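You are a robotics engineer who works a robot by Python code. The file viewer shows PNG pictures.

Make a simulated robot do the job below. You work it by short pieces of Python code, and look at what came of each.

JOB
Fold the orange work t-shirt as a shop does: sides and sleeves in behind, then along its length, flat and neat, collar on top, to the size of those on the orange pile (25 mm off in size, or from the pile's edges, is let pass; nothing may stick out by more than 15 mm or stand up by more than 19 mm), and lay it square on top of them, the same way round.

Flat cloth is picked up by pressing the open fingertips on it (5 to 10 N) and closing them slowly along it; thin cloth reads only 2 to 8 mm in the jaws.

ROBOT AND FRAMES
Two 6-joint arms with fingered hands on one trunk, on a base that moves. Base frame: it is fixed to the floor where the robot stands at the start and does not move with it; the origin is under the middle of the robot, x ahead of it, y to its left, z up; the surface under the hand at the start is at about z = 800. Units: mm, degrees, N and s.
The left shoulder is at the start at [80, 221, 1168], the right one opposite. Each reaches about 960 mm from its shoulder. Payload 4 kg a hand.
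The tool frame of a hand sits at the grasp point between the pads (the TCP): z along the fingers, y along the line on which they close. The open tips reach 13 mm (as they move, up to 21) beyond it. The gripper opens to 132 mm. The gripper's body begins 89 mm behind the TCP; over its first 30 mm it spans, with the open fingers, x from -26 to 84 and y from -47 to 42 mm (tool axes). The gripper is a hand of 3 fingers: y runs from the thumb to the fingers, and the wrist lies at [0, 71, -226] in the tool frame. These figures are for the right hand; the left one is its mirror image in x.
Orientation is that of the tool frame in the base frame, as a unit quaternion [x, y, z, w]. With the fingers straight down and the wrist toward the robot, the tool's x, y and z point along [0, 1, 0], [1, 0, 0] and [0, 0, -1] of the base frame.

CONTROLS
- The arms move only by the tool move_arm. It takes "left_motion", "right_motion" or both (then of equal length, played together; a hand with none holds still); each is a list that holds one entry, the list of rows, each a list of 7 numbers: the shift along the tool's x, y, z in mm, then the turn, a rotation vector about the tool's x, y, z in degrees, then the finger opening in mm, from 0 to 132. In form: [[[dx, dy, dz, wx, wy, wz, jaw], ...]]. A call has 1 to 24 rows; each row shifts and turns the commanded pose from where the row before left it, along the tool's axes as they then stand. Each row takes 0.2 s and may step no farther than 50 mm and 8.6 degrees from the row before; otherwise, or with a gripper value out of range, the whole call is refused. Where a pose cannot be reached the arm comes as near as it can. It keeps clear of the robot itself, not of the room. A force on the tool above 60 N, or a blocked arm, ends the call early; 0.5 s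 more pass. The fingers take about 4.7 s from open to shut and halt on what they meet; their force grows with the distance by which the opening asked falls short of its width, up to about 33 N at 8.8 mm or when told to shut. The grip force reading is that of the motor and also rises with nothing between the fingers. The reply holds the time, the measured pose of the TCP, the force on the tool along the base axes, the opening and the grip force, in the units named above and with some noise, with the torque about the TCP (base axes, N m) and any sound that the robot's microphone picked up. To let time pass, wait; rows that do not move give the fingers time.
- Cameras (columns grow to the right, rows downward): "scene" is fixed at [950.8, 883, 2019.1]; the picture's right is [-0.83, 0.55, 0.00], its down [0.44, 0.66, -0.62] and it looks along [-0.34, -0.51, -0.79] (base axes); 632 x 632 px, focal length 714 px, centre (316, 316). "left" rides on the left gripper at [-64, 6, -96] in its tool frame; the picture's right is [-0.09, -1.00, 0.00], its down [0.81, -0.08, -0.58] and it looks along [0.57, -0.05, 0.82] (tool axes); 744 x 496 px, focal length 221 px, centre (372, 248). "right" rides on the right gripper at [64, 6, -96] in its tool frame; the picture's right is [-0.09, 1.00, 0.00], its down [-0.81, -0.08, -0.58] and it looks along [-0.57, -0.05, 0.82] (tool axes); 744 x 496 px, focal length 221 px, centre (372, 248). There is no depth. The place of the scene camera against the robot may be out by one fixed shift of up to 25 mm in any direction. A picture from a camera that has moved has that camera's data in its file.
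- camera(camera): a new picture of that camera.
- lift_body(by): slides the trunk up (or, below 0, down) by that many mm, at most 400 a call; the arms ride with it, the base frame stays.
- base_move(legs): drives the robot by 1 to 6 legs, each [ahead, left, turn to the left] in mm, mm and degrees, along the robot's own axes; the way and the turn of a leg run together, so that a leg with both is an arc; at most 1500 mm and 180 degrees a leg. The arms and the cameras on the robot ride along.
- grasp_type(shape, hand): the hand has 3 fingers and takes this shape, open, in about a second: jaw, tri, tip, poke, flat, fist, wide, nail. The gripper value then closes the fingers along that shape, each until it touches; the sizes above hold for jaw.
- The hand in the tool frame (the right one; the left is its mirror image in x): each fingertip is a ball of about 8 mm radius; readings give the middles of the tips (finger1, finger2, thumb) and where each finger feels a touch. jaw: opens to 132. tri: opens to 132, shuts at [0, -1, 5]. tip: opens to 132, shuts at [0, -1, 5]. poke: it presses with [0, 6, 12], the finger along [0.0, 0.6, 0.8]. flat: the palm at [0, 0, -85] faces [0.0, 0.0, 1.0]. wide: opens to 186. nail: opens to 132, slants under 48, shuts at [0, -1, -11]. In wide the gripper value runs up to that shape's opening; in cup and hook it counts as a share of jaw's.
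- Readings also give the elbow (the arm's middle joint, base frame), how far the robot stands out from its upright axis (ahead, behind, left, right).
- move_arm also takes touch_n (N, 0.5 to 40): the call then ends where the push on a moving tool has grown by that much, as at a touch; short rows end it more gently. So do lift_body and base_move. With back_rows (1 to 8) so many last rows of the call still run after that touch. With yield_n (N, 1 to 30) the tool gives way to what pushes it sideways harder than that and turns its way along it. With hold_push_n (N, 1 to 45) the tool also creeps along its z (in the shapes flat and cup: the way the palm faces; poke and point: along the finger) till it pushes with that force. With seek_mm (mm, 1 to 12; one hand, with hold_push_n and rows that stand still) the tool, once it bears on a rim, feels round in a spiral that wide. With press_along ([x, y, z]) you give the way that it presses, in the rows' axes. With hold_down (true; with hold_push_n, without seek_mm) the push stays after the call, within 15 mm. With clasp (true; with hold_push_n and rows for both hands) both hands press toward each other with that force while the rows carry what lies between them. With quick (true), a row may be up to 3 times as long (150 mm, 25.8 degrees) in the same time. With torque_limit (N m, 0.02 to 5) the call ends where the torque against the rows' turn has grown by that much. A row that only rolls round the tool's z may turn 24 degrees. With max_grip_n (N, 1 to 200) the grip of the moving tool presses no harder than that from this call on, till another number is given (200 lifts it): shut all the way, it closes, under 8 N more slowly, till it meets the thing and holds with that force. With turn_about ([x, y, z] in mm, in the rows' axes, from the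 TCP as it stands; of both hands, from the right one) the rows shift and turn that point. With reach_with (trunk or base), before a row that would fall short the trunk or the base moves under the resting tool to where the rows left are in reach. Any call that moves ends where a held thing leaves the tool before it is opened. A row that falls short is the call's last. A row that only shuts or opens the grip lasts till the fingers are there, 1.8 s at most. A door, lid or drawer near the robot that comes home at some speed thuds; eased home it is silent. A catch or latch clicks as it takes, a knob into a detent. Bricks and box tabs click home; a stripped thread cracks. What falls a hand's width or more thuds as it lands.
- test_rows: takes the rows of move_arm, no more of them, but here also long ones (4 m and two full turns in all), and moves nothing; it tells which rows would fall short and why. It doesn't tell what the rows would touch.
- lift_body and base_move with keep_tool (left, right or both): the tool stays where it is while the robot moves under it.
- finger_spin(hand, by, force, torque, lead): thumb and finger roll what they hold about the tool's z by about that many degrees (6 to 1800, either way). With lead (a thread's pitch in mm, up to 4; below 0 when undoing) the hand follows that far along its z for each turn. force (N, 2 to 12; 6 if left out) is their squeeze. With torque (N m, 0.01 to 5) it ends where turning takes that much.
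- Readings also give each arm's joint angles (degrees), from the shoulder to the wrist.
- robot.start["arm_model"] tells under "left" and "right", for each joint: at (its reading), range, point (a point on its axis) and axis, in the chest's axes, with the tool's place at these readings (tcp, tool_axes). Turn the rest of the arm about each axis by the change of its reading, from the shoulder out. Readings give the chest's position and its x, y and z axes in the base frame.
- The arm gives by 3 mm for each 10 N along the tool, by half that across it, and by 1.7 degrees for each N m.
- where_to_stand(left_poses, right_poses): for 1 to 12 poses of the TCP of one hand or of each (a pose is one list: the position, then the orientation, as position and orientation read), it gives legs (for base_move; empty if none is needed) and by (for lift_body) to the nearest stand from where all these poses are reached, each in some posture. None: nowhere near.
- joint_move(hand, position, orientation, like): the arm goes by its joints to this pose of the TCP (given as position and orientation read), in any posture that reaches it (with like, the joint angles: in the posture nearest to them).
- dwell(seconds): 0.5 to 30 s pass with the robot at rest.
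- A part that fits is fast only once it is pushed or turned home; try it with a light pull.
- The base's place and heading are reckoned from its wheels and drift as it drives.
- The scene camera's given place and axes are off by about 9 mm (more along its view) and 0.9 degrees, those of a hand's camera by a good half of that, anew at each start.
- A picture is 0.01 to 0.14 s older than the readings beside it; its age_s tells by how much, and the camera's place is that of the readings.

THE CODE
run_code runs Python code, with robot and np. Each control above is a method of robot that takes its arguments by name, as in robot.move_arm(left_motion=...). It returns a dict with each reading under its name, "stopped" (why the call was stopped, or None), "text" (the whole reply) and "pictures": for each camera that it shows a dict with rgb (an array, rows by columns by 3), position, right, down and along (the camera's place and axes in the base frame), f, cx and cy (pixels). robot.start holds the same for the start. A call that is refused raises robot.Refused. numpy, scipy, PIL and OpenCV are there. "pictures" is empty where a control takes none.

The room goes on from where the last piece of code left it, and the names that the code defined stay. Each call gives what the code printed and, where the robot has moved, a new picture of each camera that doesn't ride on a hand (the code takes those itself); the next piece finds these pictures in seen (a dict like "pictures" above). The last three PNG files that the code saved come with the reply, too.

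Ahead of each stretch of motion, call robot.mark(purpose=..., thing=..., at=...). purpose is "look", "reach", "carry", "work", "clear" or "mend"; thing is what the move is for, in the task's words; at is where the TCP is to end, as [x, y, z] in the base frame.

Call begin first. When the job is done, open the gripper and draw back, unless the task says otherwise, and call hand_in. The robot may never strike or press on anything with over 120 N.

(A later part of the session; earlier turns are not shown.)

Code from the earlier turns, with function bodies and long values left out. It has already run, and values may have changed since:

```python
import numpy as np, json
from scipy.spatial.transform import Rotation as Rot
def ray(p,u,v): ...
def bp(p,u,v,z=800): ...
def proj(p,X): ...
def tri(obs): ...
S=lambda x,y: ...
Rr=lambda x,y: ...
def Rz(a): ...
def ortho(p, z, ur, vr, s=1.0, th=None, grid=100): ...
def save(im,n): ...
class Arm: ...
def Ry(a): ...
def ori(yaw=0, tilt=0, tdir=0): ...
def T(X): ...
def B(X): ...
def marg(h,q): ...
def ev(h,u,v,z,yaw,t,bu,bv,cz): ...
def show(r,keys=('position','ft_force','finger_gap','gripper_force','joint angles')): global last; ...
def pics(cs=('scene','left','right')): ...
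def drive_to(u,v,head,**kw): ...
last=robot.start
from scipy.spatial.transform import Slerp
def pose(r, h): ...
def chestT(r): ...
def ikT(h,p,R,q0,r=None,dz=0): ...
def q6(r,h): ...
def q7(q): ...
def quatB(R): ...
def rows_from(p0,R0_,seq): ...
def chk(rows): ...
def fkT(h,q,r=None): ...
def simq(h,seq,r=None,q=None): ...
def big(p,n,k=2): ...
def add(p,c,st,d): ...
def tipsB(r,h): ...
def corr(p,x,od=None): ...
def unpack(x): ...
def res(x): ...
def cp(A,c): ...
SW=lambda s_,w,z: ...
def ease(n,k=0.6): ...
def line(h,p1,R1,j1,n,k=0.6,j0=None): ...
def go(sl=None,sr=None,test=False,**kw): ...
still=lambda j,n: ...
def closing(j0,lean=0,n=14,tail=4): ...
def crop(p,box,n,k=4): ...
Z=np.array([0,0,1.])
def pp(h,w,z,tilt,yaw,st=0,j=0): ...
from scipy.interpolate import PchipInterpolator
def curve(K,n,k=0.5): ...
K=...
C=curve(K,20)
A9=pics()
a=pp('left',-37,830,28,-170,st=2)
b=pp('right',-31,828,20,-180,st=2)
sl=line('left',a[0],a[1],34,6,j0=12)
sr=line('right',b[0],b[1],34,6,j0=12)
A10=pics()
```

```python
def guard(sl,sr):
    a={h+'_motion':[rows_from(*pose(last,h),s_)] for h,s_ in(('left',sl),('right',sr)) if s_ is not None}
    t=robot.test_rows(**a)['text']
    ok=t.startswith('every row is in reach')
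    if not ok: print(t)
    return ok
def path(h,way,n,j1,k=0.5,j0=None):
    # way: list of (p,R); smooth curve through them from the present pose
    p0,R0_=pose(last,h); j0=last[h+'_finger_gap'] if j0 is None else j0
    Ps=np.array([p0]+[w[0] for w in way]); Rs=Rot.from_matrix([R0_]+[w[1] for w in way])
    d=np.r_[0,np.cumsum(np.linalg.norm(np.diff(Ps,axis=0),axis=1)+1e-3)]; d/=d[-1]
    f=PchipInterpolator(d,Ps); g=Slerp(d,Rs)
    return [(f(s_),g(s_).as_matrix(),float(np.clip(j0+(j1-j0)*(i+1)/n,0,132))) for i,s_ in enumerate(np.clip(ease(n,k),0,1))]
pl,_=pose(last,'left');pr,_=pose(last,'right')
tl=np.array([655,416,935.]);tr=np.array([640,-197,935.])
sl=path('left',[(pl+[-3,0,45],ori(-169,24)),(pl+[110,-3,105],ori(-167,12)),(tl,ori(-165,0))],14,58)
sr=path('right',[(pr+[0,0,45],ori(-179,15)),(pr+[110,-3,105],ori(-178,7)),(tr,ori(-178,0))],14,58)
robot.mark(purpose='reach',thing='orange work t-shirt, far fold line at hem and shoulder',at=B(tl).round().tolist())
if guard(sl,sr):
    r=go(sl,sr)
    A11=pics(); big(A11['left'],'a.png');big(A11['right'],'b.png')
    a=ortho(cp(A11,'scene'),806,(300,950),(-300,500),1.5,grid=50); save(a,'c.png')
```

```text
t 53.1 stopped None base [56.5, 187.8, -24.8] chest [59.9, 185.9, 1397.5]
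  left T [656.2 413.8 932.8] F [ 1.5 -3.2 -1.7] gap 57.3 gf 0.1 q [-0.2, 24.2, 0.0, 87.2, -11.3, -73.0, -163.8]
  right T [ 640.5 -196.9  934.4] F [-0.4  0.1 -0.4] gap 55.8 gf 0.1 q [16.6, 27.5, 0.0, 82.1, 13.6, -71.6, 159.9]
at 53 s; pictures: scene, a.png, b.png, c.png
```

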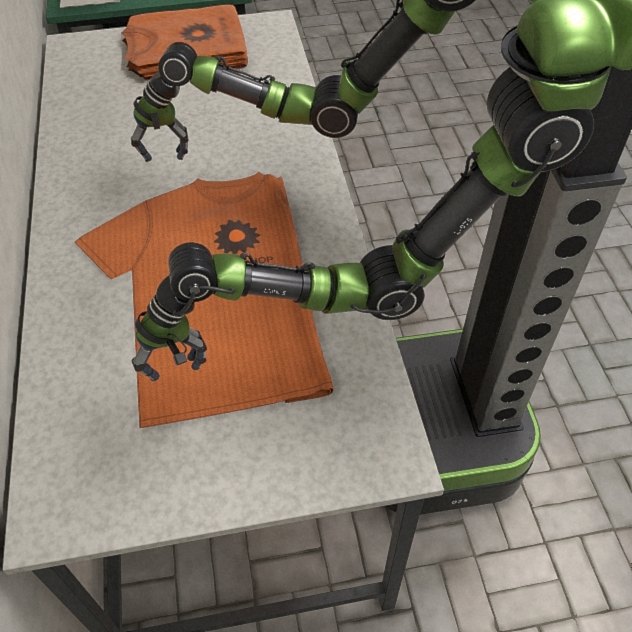

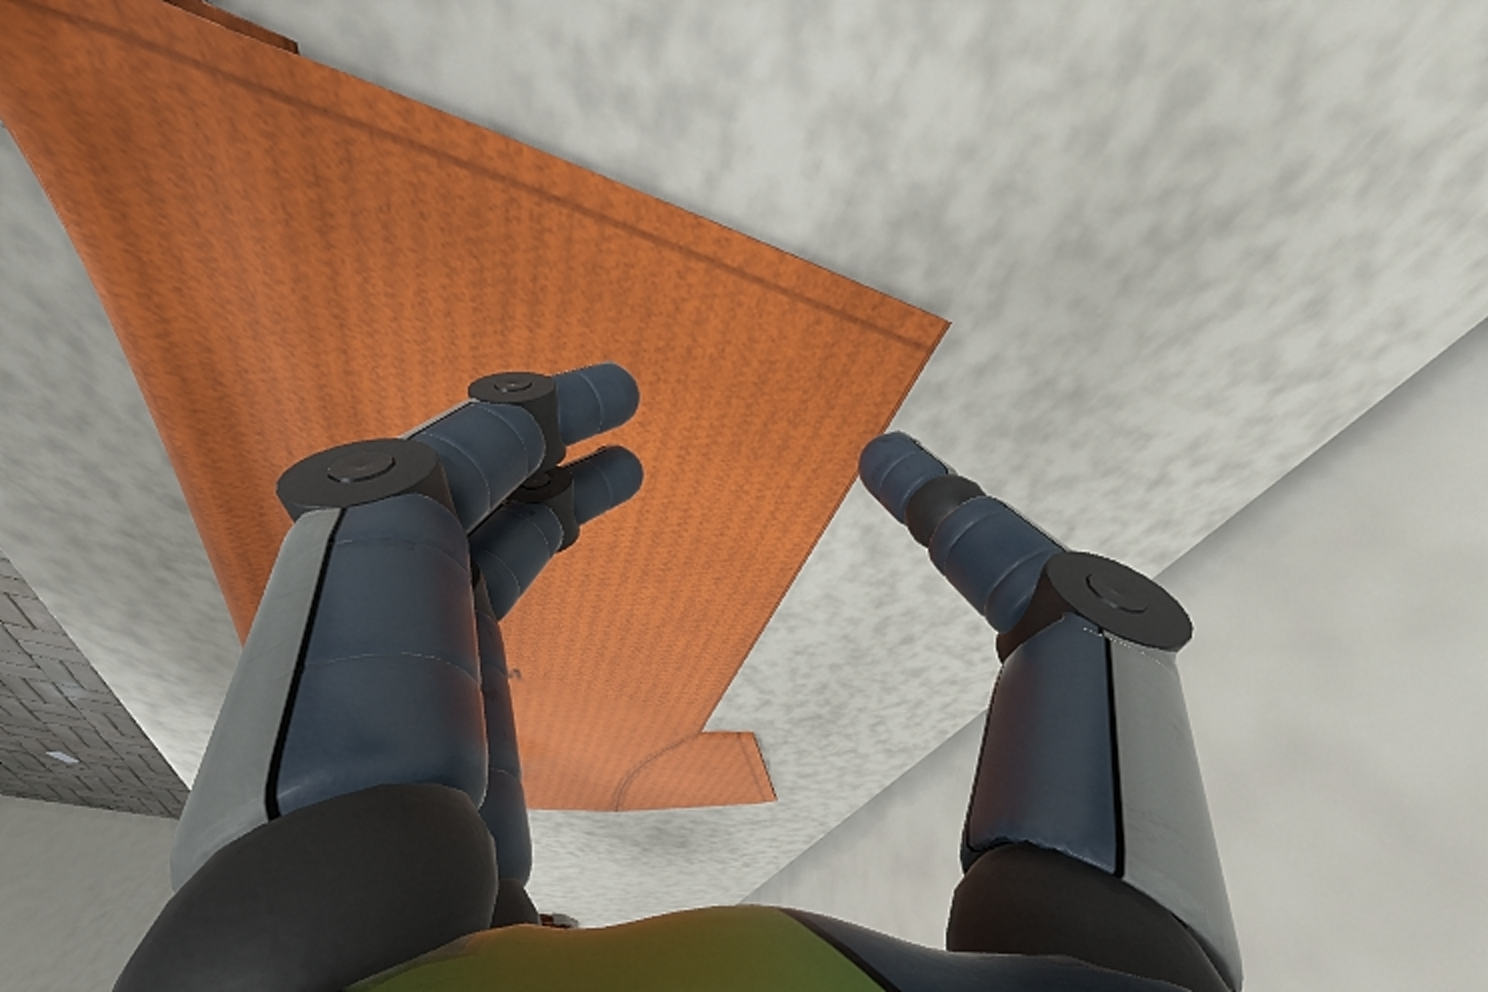

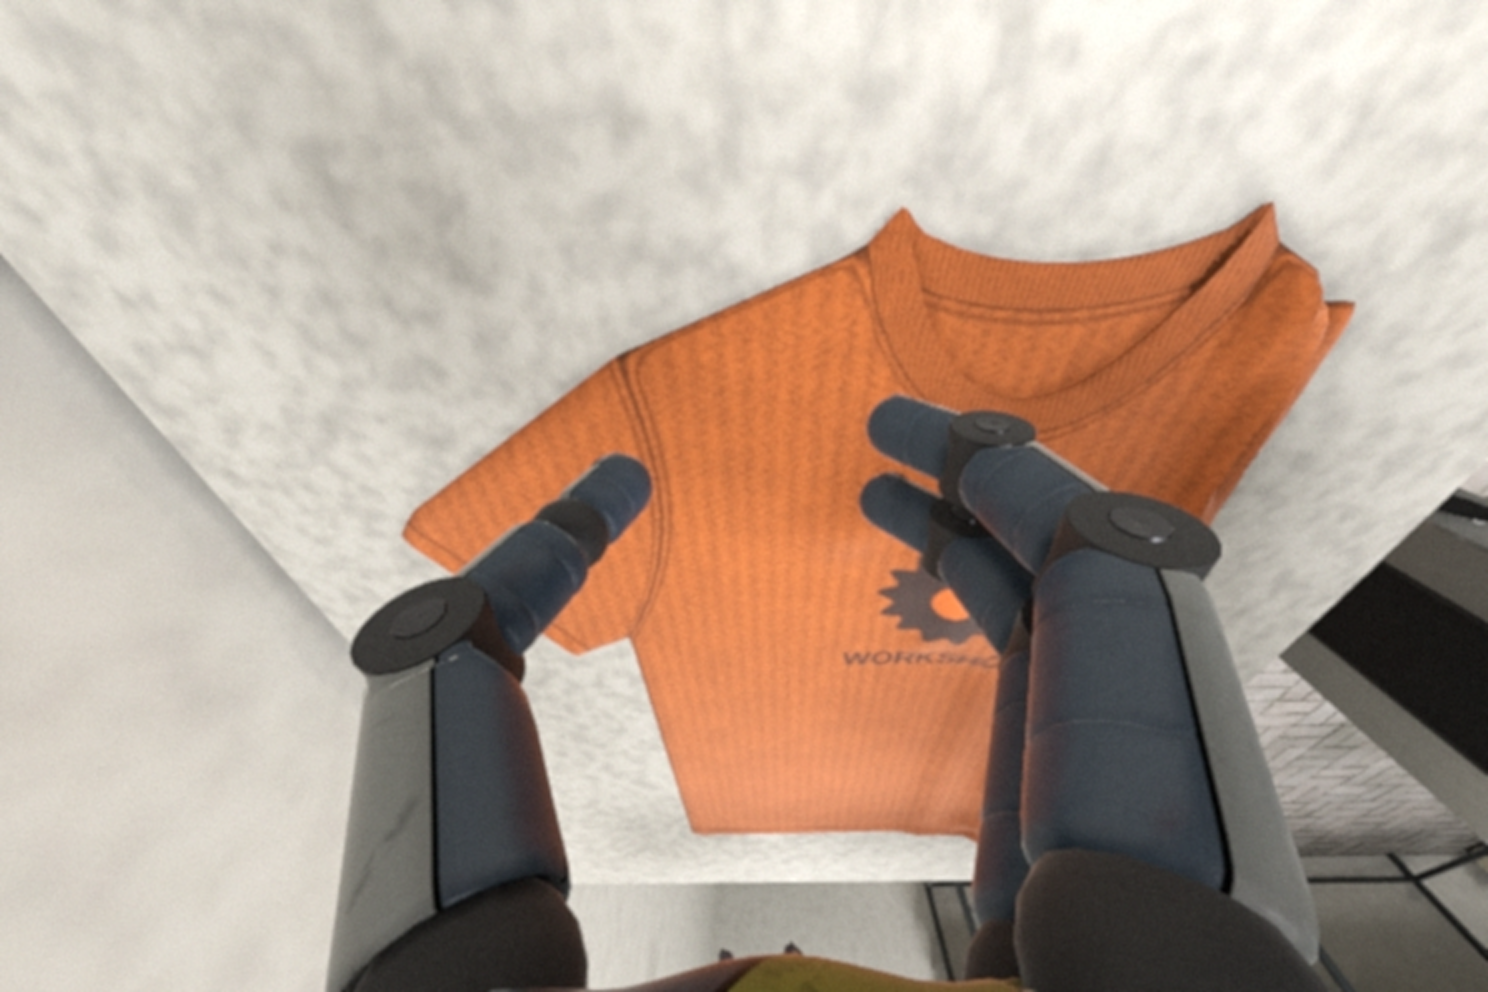

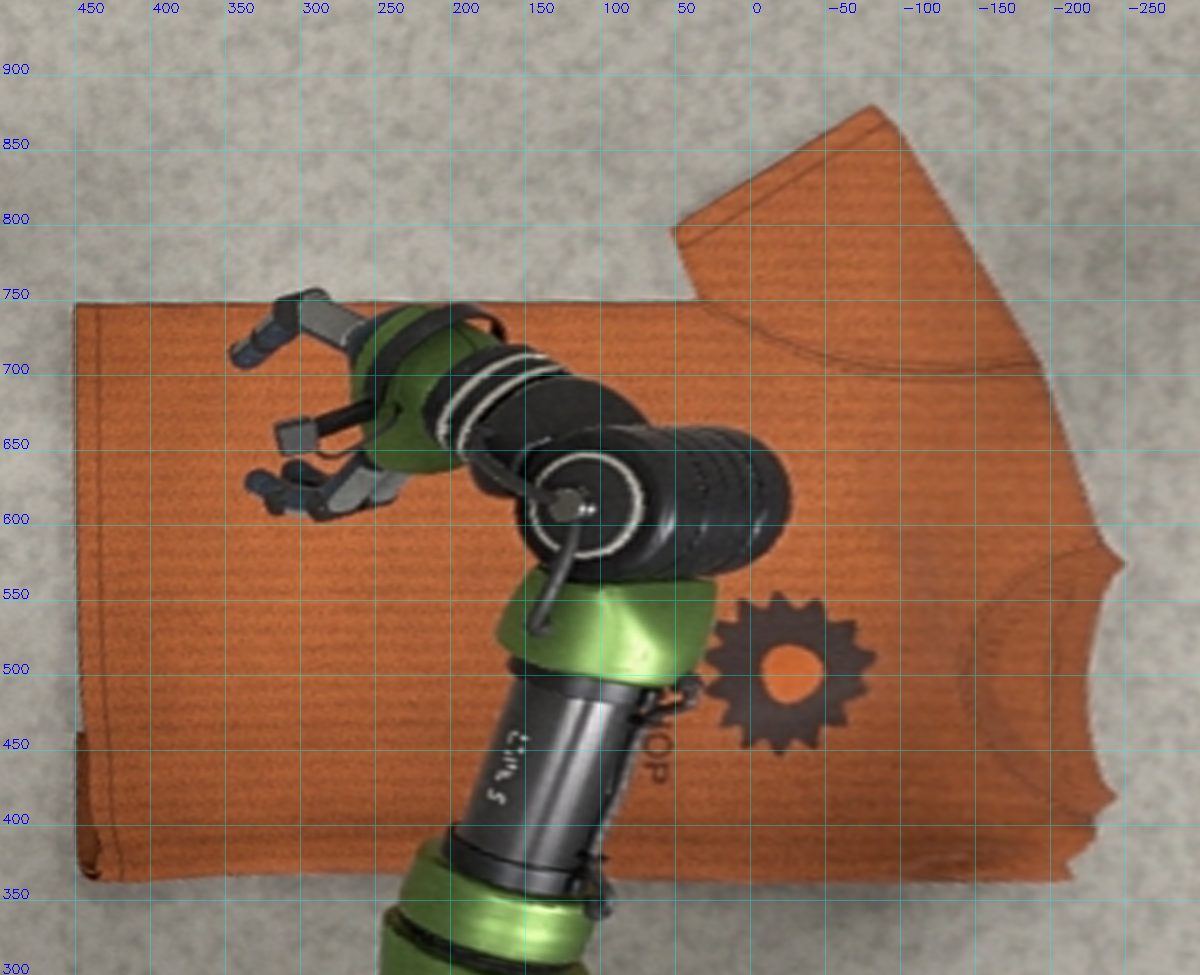

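```python
for z in (806,):
    a=ortho(cp(A11,'scene'),z,(340,700),(-270,120),2.2,grid=50)
    b=ortho(cp(A11,'right'),z,(340,700),(-270,120),2.2,grid=50)
    save(np.hstack([a,b]),'a.png')
a=ortho(cp(A10,'scene'),812,(340,700),(-270,120),2.2,grid=50)
b=ortho(cp(A10,'left'),812,(340,700),(-270,120),2.2,grid=50)
save(np.hstack([a,b]),'b.png')
crop(A10['right'],(180,230,420,470),'c.png',5)
```

```text
at 53 s; pictures: a.png, b.png, c.png
```

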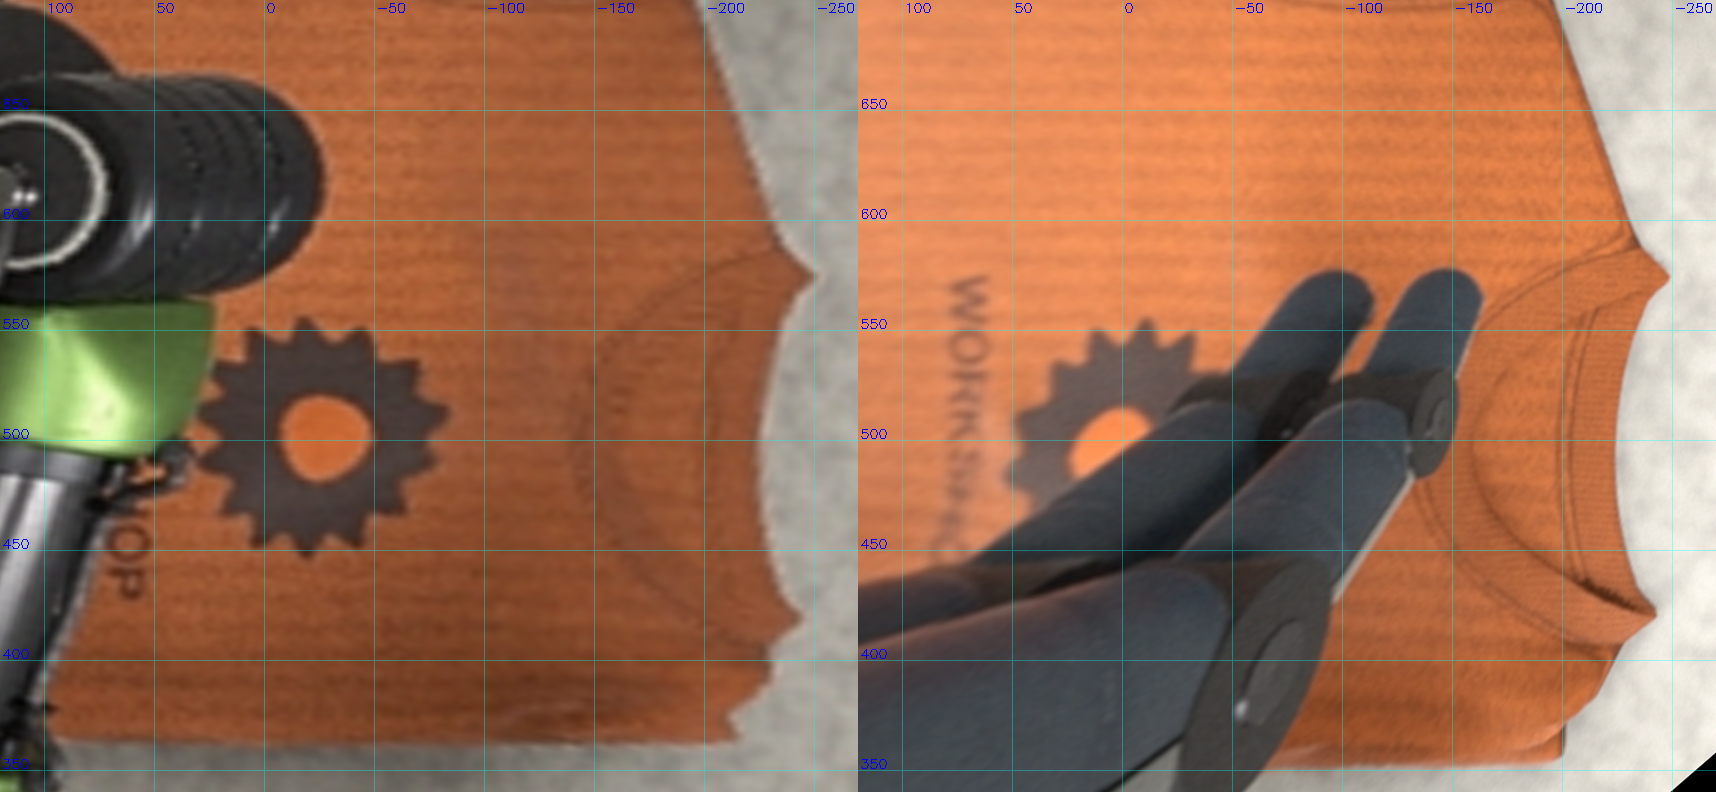

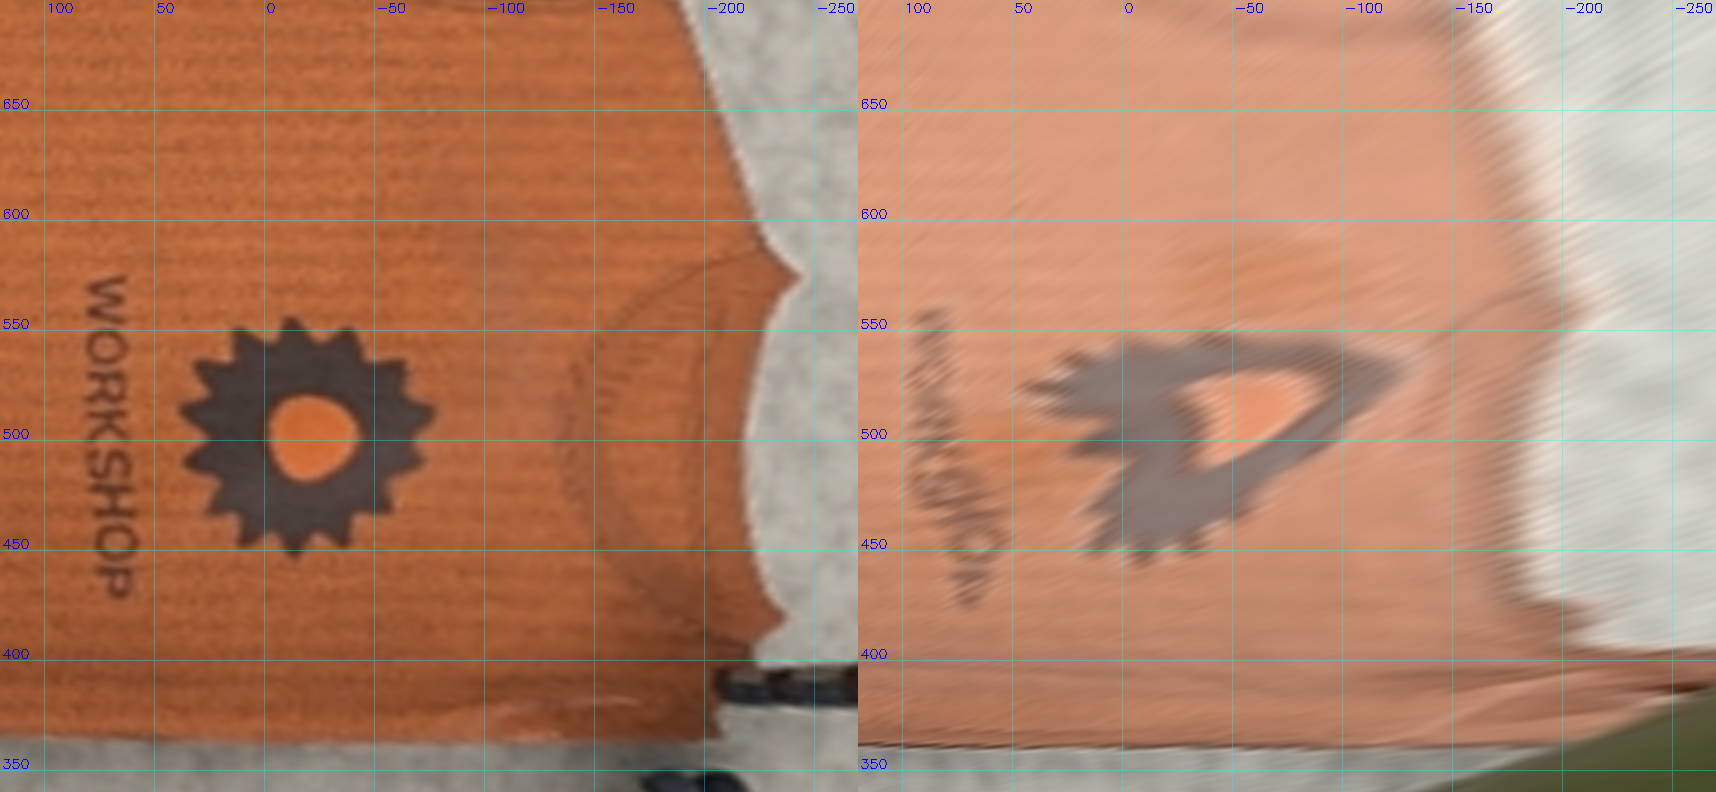

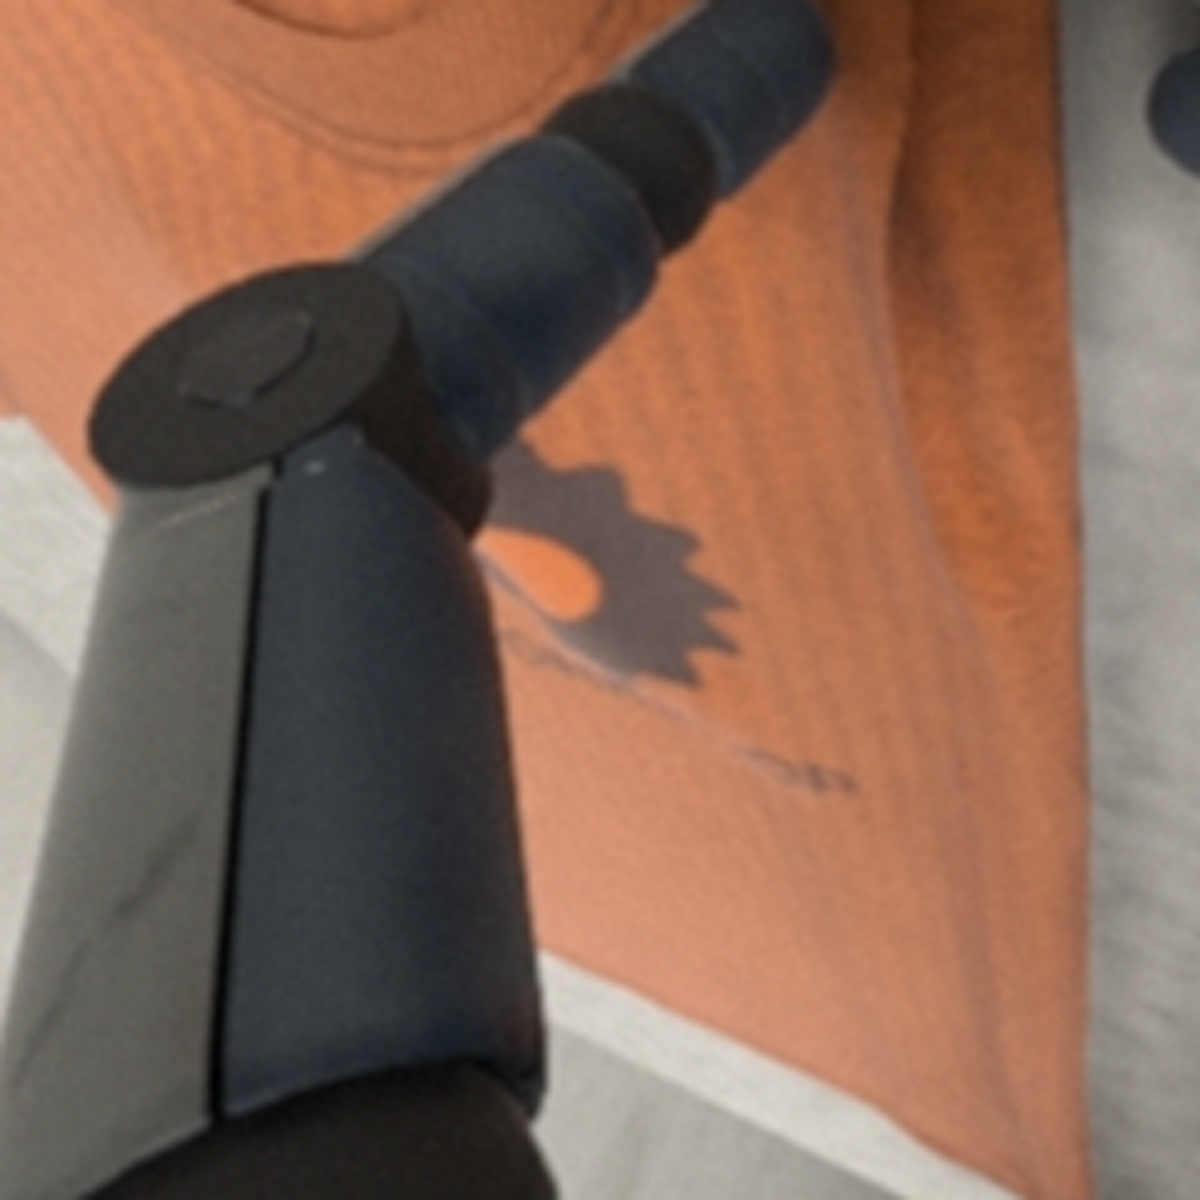

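```python
LEAN=Rot.from_euler('x',-1.3,degrees=True).as_matrix()
FL=np.array([657,426,0.]);FR=np.array([654.5,-175,0.])
def fp(h,du,z,tilt,yaw,st=0,j=0):
    G=FL+[0,st/2,0] if h=='left' else FR-[0,st/2,0]
    return (G+[du,0,z],ori(yaw,tilt,0),j)
for dz in (0,30):
  for nm,du,z,t,yl,yr in [('top',-270,1075,0,-158,-170),('top',-270,1075,6,-158,-170),('top',-270,1075,-6,-158,-170),('land',-270,1025,0,-160,-172),('lay',0,824,-15,-168,-180),('lay',0,824,-22,-168,-180)]:
    o=[]
    for h,y in(('left',yl),('right',yr)):
        p_,R_,_=fp(h,du,z,t,y); q,e=ikT(h,p_,R_,q6(last,h),dz=dz); o.append((round(marg(h,q)-e),q.round().tolist()))
    print(dz,nm,t,o)
Kup=[(0,813,0,-167,-179),(-12,870,0,-166,-178),(-60,965,0,-163,-175),(-160,1045,2,-160,-172),(-270,1075,3,-158,-170)]
Kdn=[(-270,1075,3,-158,-170),(-272,1035,2,-160,-172),(-245,1005,0,-161,-173),(-130,915,-10,-165,-177),(-25,838,-18,-168,-180),(2,825,-20,-168,-180)]
C=np.vstack([curve(Kup,12),curve(Kdn,11)])
gl=[(FL+[0,0,820],ori(-167),0)];gr=[(FR+[0,0,820],ori(-179),0)]
sl=gl+[fp('left',c[0],c[1],c[2],c[3]) for c in C]; sr=gr+[fp('right',c[0],c[1],c[2],c[4]) for c in C]
go(sl,sr,test=True)
```

```text
0 top 0 [(-4, [-1.0, 2.0, 147.0, -17.0, -112.0, -167.0]), (2, [29.0, 8.0, 139.0, 27.0, -113.0, 158.0])]
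0 top 6 [(-20, [-1.0, -0.0, 147.0, -17.0, -105.0, -165.0]), (5, [32.0, 5.0, 142.0, 30.0, -107.0, 156.0])]
0 top -6 [(-9, [-1.0, 4.0, 144.0, -17.0, -115.0, -168.0]), (-13, [27.0, 10.0, 136.0, 24.0, -115.0, 158.0])]
0 land 0 [(3, [-0.0, -6.0, 144.0, -14.0, -100.0, -165.0]), (11, [29.0, 1.0, 136.0, 24.0, -103.0, 154.0])]
0 lay -15 [(5, [2.0, 34.0, 54.0, -8.0, -64.0, -167.0]), (8, [12.0, 41.0, 42.0, 7.0, -59.0, 164.0])]
0 lay -22 [(5, [2.0, 42.0, 40.0, -8.0, -65.0, -167.0]), (7, [11.0, 56.0, 12.0, 5.0, -51.0, 164.0])]
30 top 0 [(1, [-1.0, -3.0, 146.0, -16.0, -105.0, -165.0]), (8, [29.0, 4.0, 138.0, 26.0, -107.0, 155.0])]
30 top 6 [(-8, [-1.0, -7.0, 147.0, -16.0, -97.0, -163.0]), (7, [32.0, 0.0, 140.0, 29.0, -101.0, 153.0])]
30 top -6 [(4, [-1.0, 1.0, 142.0, -16.0, -111.0, -167.0]), (2, [27.0, 8.0, 135.0, 23.0, -113.0, 156.0])]
30 land 0 [(6, [-0.0, -10.0, 141.0, -14.0, -94.0, -163.0]), (13, [29.0, -2.0, 134.0, 24.0, -98.0, 152.0])]
30 lay -15 [(6, [2.0, 36.0, 46.0, -9.0, -58.0, -166.0]), (9, [12.0, 44.0, 30.0, 7.0, -51.0, 163.0])]
30 lay -22 [(6, [2.0, 46.0, 28.0, -9.0, -56.0, -166.0]), (-4, [11.0, 54.0, 12.0, 5.0, -47.0, 164.0])]
left (24, np.float64(113.5), np.float64(3.3)) max err 11.9 min margin 0.0 [  -1.2    1.2  147.   -16.8 -108.4 -165.8   11.9    0. ]
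right (24, np.float64(117.3), np.float64(3.3)) max err 0.0 min margin 5.0 [  30.4    6.5  140.9   28.7 -110.   156.8    0.     5. ]
left hand would fall short: row 13, 14 (row 13: joint 3 at its end (1 is at the shoulder); short by 16.0 mm and 0.0 degrees; another posture of the arm reaches the last pose; with reach_with the robot looks for a place from which the rows are in reach)
left fingertips at the last pose, as now bent (base frame): [[739.0, 153.0, 834.0], [735.0, 130.0, 832.0], [807.0, 129.0, 809.0]]
right fingertips at the last pose, as now bent (base frame): [[497.0, -415.0, 833.0], [507.0, -393.0, 832.0], [565.0, -431.0, 807.0]]
at 53 s; pictures: scene
```

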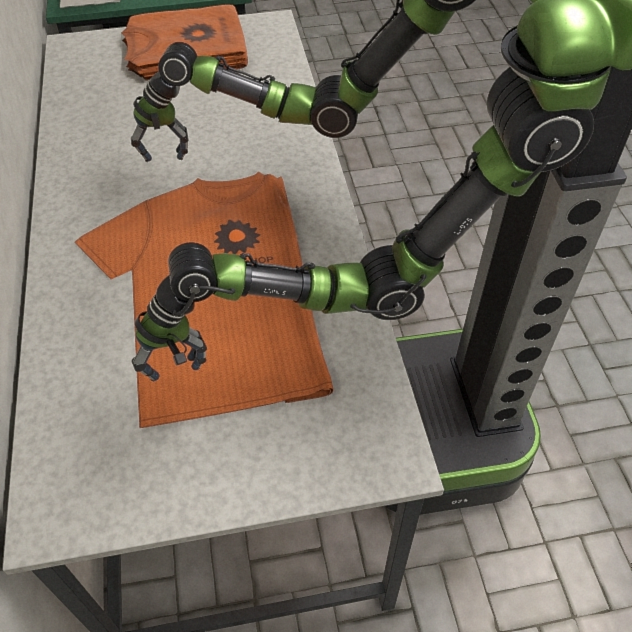

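```python
sl=line('left',FL+[0,0,822],ori(-167)@LEAN,54,7); sr=line('right',FR+[0,0,822],ori(-179)@LEAN,54,7)
robot.mark(purpose='reach',thing='orange work t-shirt, far fold line at hem and shoulder',at=B(FL+[0,0,815]).round().tolist())
if guard(sl,sr):
    r=go(sl,sr)
    r=robot.move_arm(left_motion=still(54,6),right_motion=still(54,6),hold_push_n=7); show(r)
    A12=pics()
    robot.mark(purpose='work',thing='orange work t-shirt: pinch the far fold line',at=last['left_position'])
    r=robot.move_arm(left_motion=closing(54,0,14,1),right_motion=closing(54,0,14,1),hold_push_n=7); show(r)
    A13=pics(); big(A12['right'],'a.png'); big(A13['left'],'b.png');big(A13['right'],'c.png')
```

```text
t 55.7 stopped None base [56.5, 187.8, -24.8] chest [60.1, 185.9, 1397.5]
  left T [657.3 425.8 822.1] F [ 1.5 -2.7 -1.7] gap 54.4 gf 0.1 q [1.4, 23.0, 0.0, 70.7, -10.4, -55.9, -163.6]
  right T [ 653.3 -175.6  821.6] F [ 0.4 -0.2  0. ] gap 53.8 gf 0.1 q [13.8, 28.3, 0.0, 62.3, 13.0, -53.7, 158.8]
t 57.5 stopped None base [56.5, 187.8, -24.8] chest [57.9, 187.0, 1397.5]
  left T [658.  426.  815.7] F [ 1.1 -3.2  7.1] gap 54.4 gf 0.1 q [1.5, 23.2, 0.0, 69.0, -10.3, -54.2, -163.4]
  right T [ 654.5 -175.8  816.8] F [-0.1  0.6  5.8] gap 54.2 gf 0.0 q [13.8, 28.7, 0.0, 60.5, 13.4, -52.1, 158.3]
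t 65.5 stopped None base [56.5, 187.8, -24.9] chest [57.7, 187.1, 1397.6]
  left T [657.2 425.5 812.7] F [ 0.7 -3.7  6.8] gap 11.8 gf 32.8 q [1.5, 23.4, 0.0, 68.2, -10.2, -54.1, -163.3]
  right T [ 653.7 -175.9  814.2] F [-1.2  1.3  7.1] gap 13.1 gf 32.9 q [13.8, 28.9, 0.0, 59.8, 13.4, -51.9, 158.3]
at 66 s; pictures: scene, a.png, b.png, c.png
```

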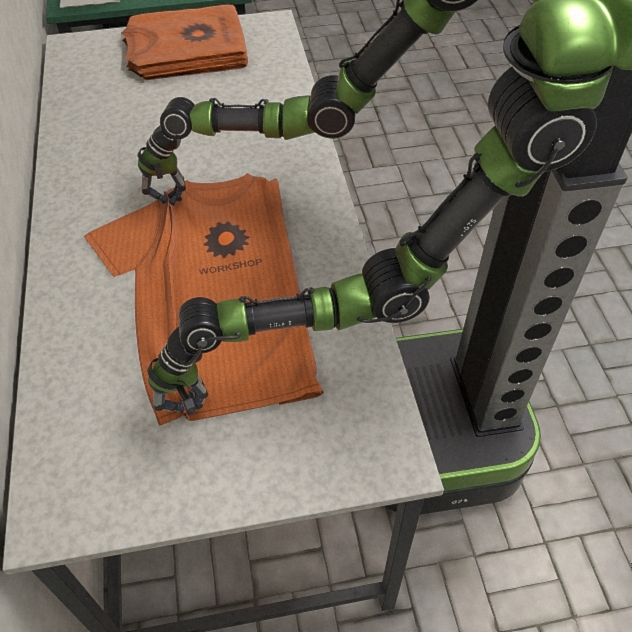

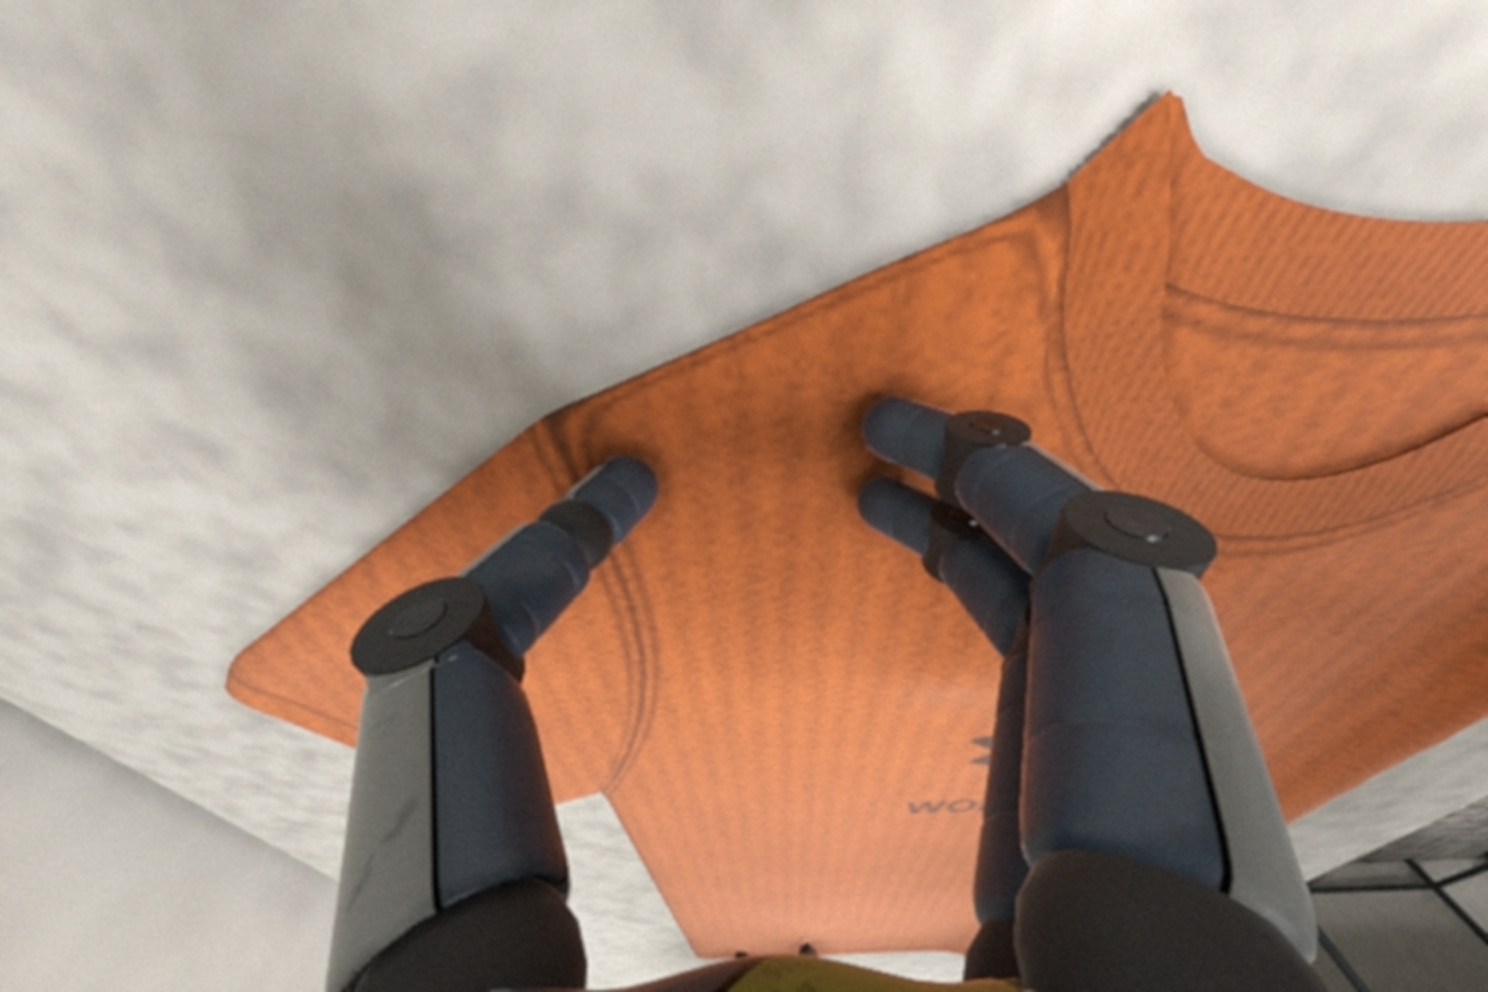

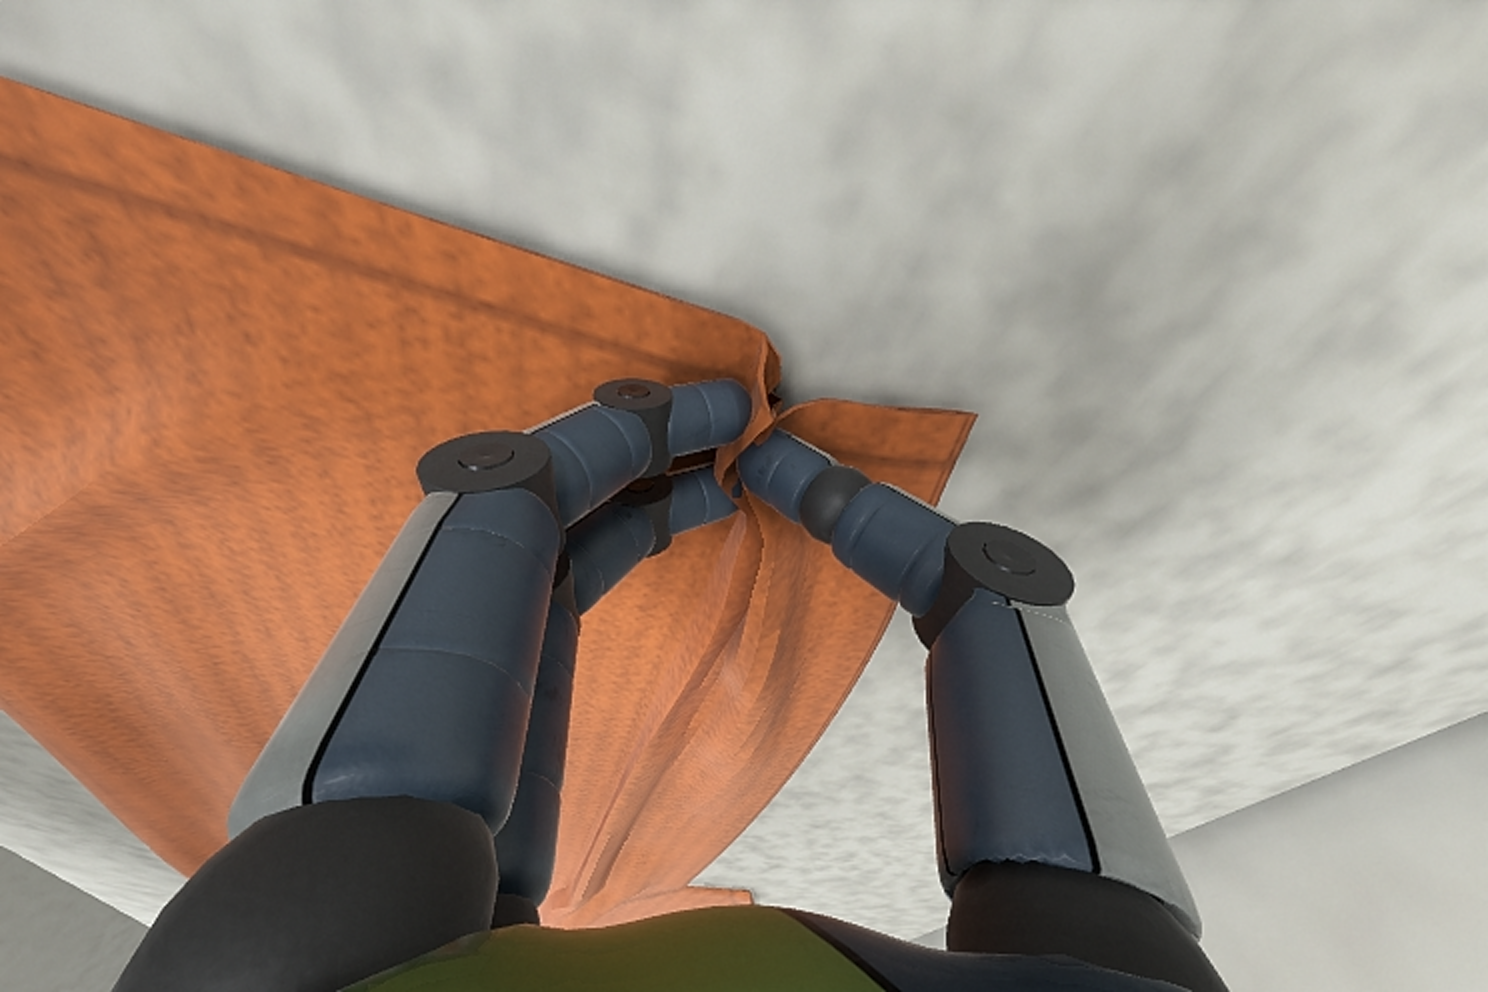

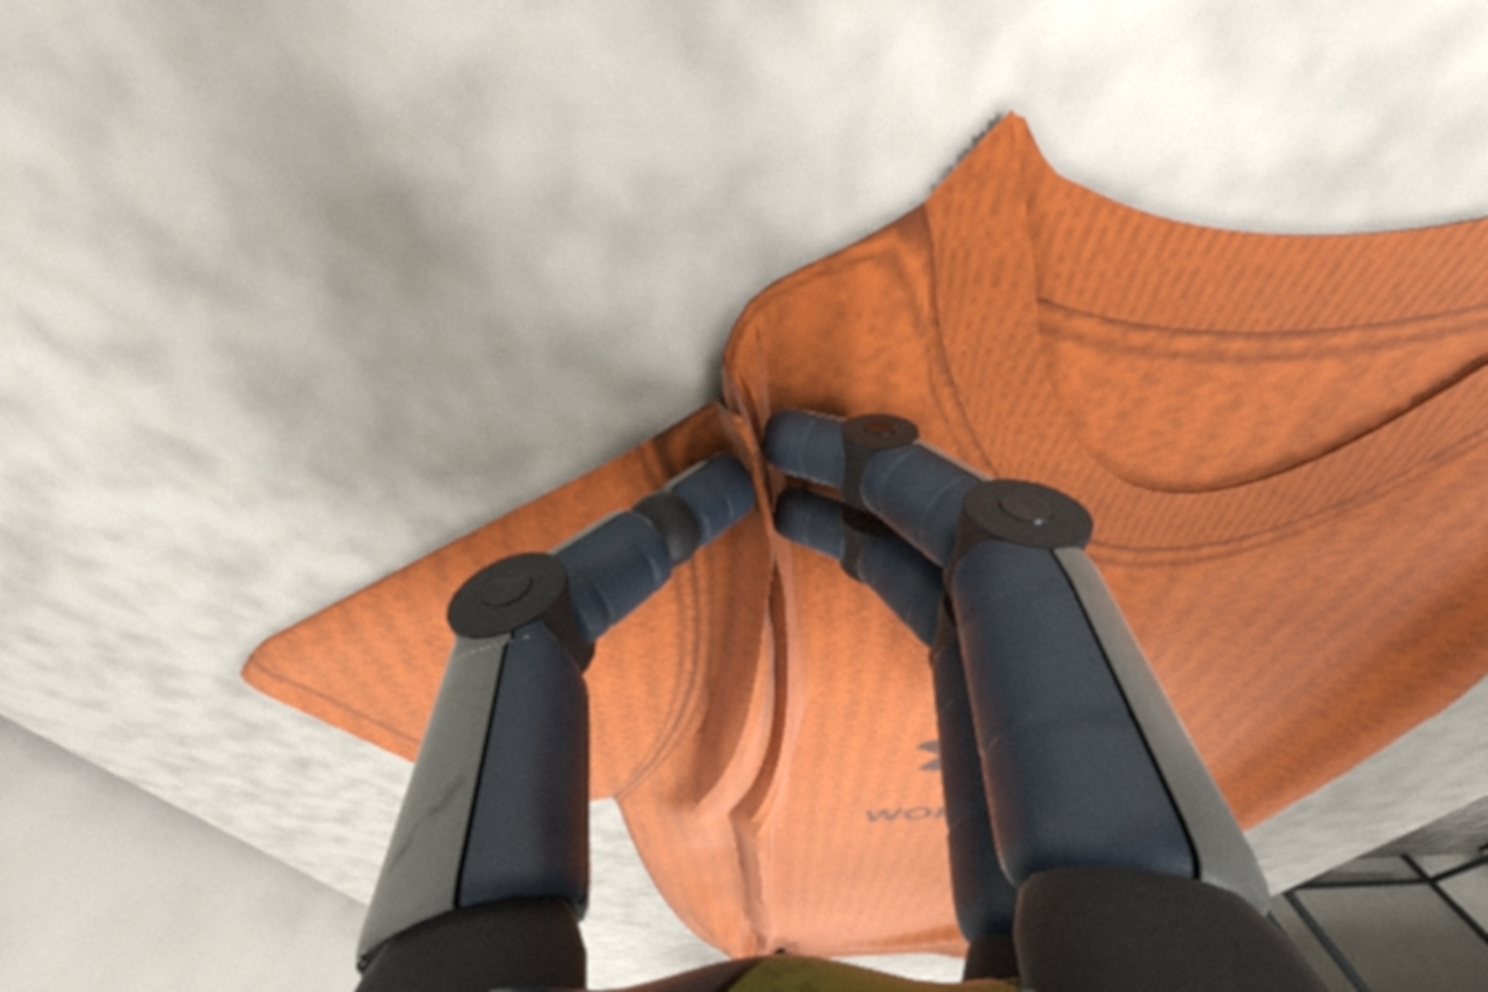

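```python
save(ortho(cp(A13,'scene'),808,(300,900),(-300,500),1.5,grid=50),'c.png')
robot.mark(purpose='work',thing='orange work t-shirt: fold the far side and sleeve in behind',at=B(FL+[20,0,824]).round().tolist())
r=robot.lift_body(by=35); show(r)
K=[(0,848,0,-167,-179),(-15,890,0,-166,-178),(-55,955,0,-164,-176)]
C=curve(K,6,0.3)
sl=[fp('left',c[0],c[1],c[2],c[3],st=4*(i+1)/6) for i,c in enumerate(C)]; sr=[fp('right',c[0],c[1],c[2],c[4],st=4*(i+1)/6) for i,c in enumerate(C)]
if guard(sl,sr):
    r=go(sl,sr)
    A14=pics(); big(A14['left'],'a.png');big(A14['right'],'b.png')
```

```text
t 66.5 stopped None base [56.5, 187.8, -24.8] chest [59.3, 186.3, 1432.7]
  left T [655.6 426.1 842.7] F [ 1.2 -4.2 -1.8] gap 11.4 gf 33.3 q [1.6, 23.1, 0.0, 68.1, -10.2, -53.6, -163.3]
  right T [ 652.5 -175.5  844.8] F [-0.5  1.1 -1.4] gap 12.8 gf 32.8 q [13.8, 28.5, 0.0, 59.8, 13.4, -51.5, 158.2]
t 69.2 stopped None base [56.5, 187.8, -24.8] chest [59.7, 186.0, 1432.5]
  left T [602.3 427.4 955.3] F [ 1.2 -4.5 -1.7] gap 11.0 gf 32.9 q [1.0, 15.5, 0.0, 97.9, -11.2, -74.6, -164.1]
  right T [ 600.3 -176.7  954.8] F [ 0.3  1.2 -1.6] gap 12.8 gf 33.3 q [16.0, 20.5, 0.0, 90.6, 14.1, -73.7, 158.9]
at 69 s; pictures: scene, c.png, a.png, b.png
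```

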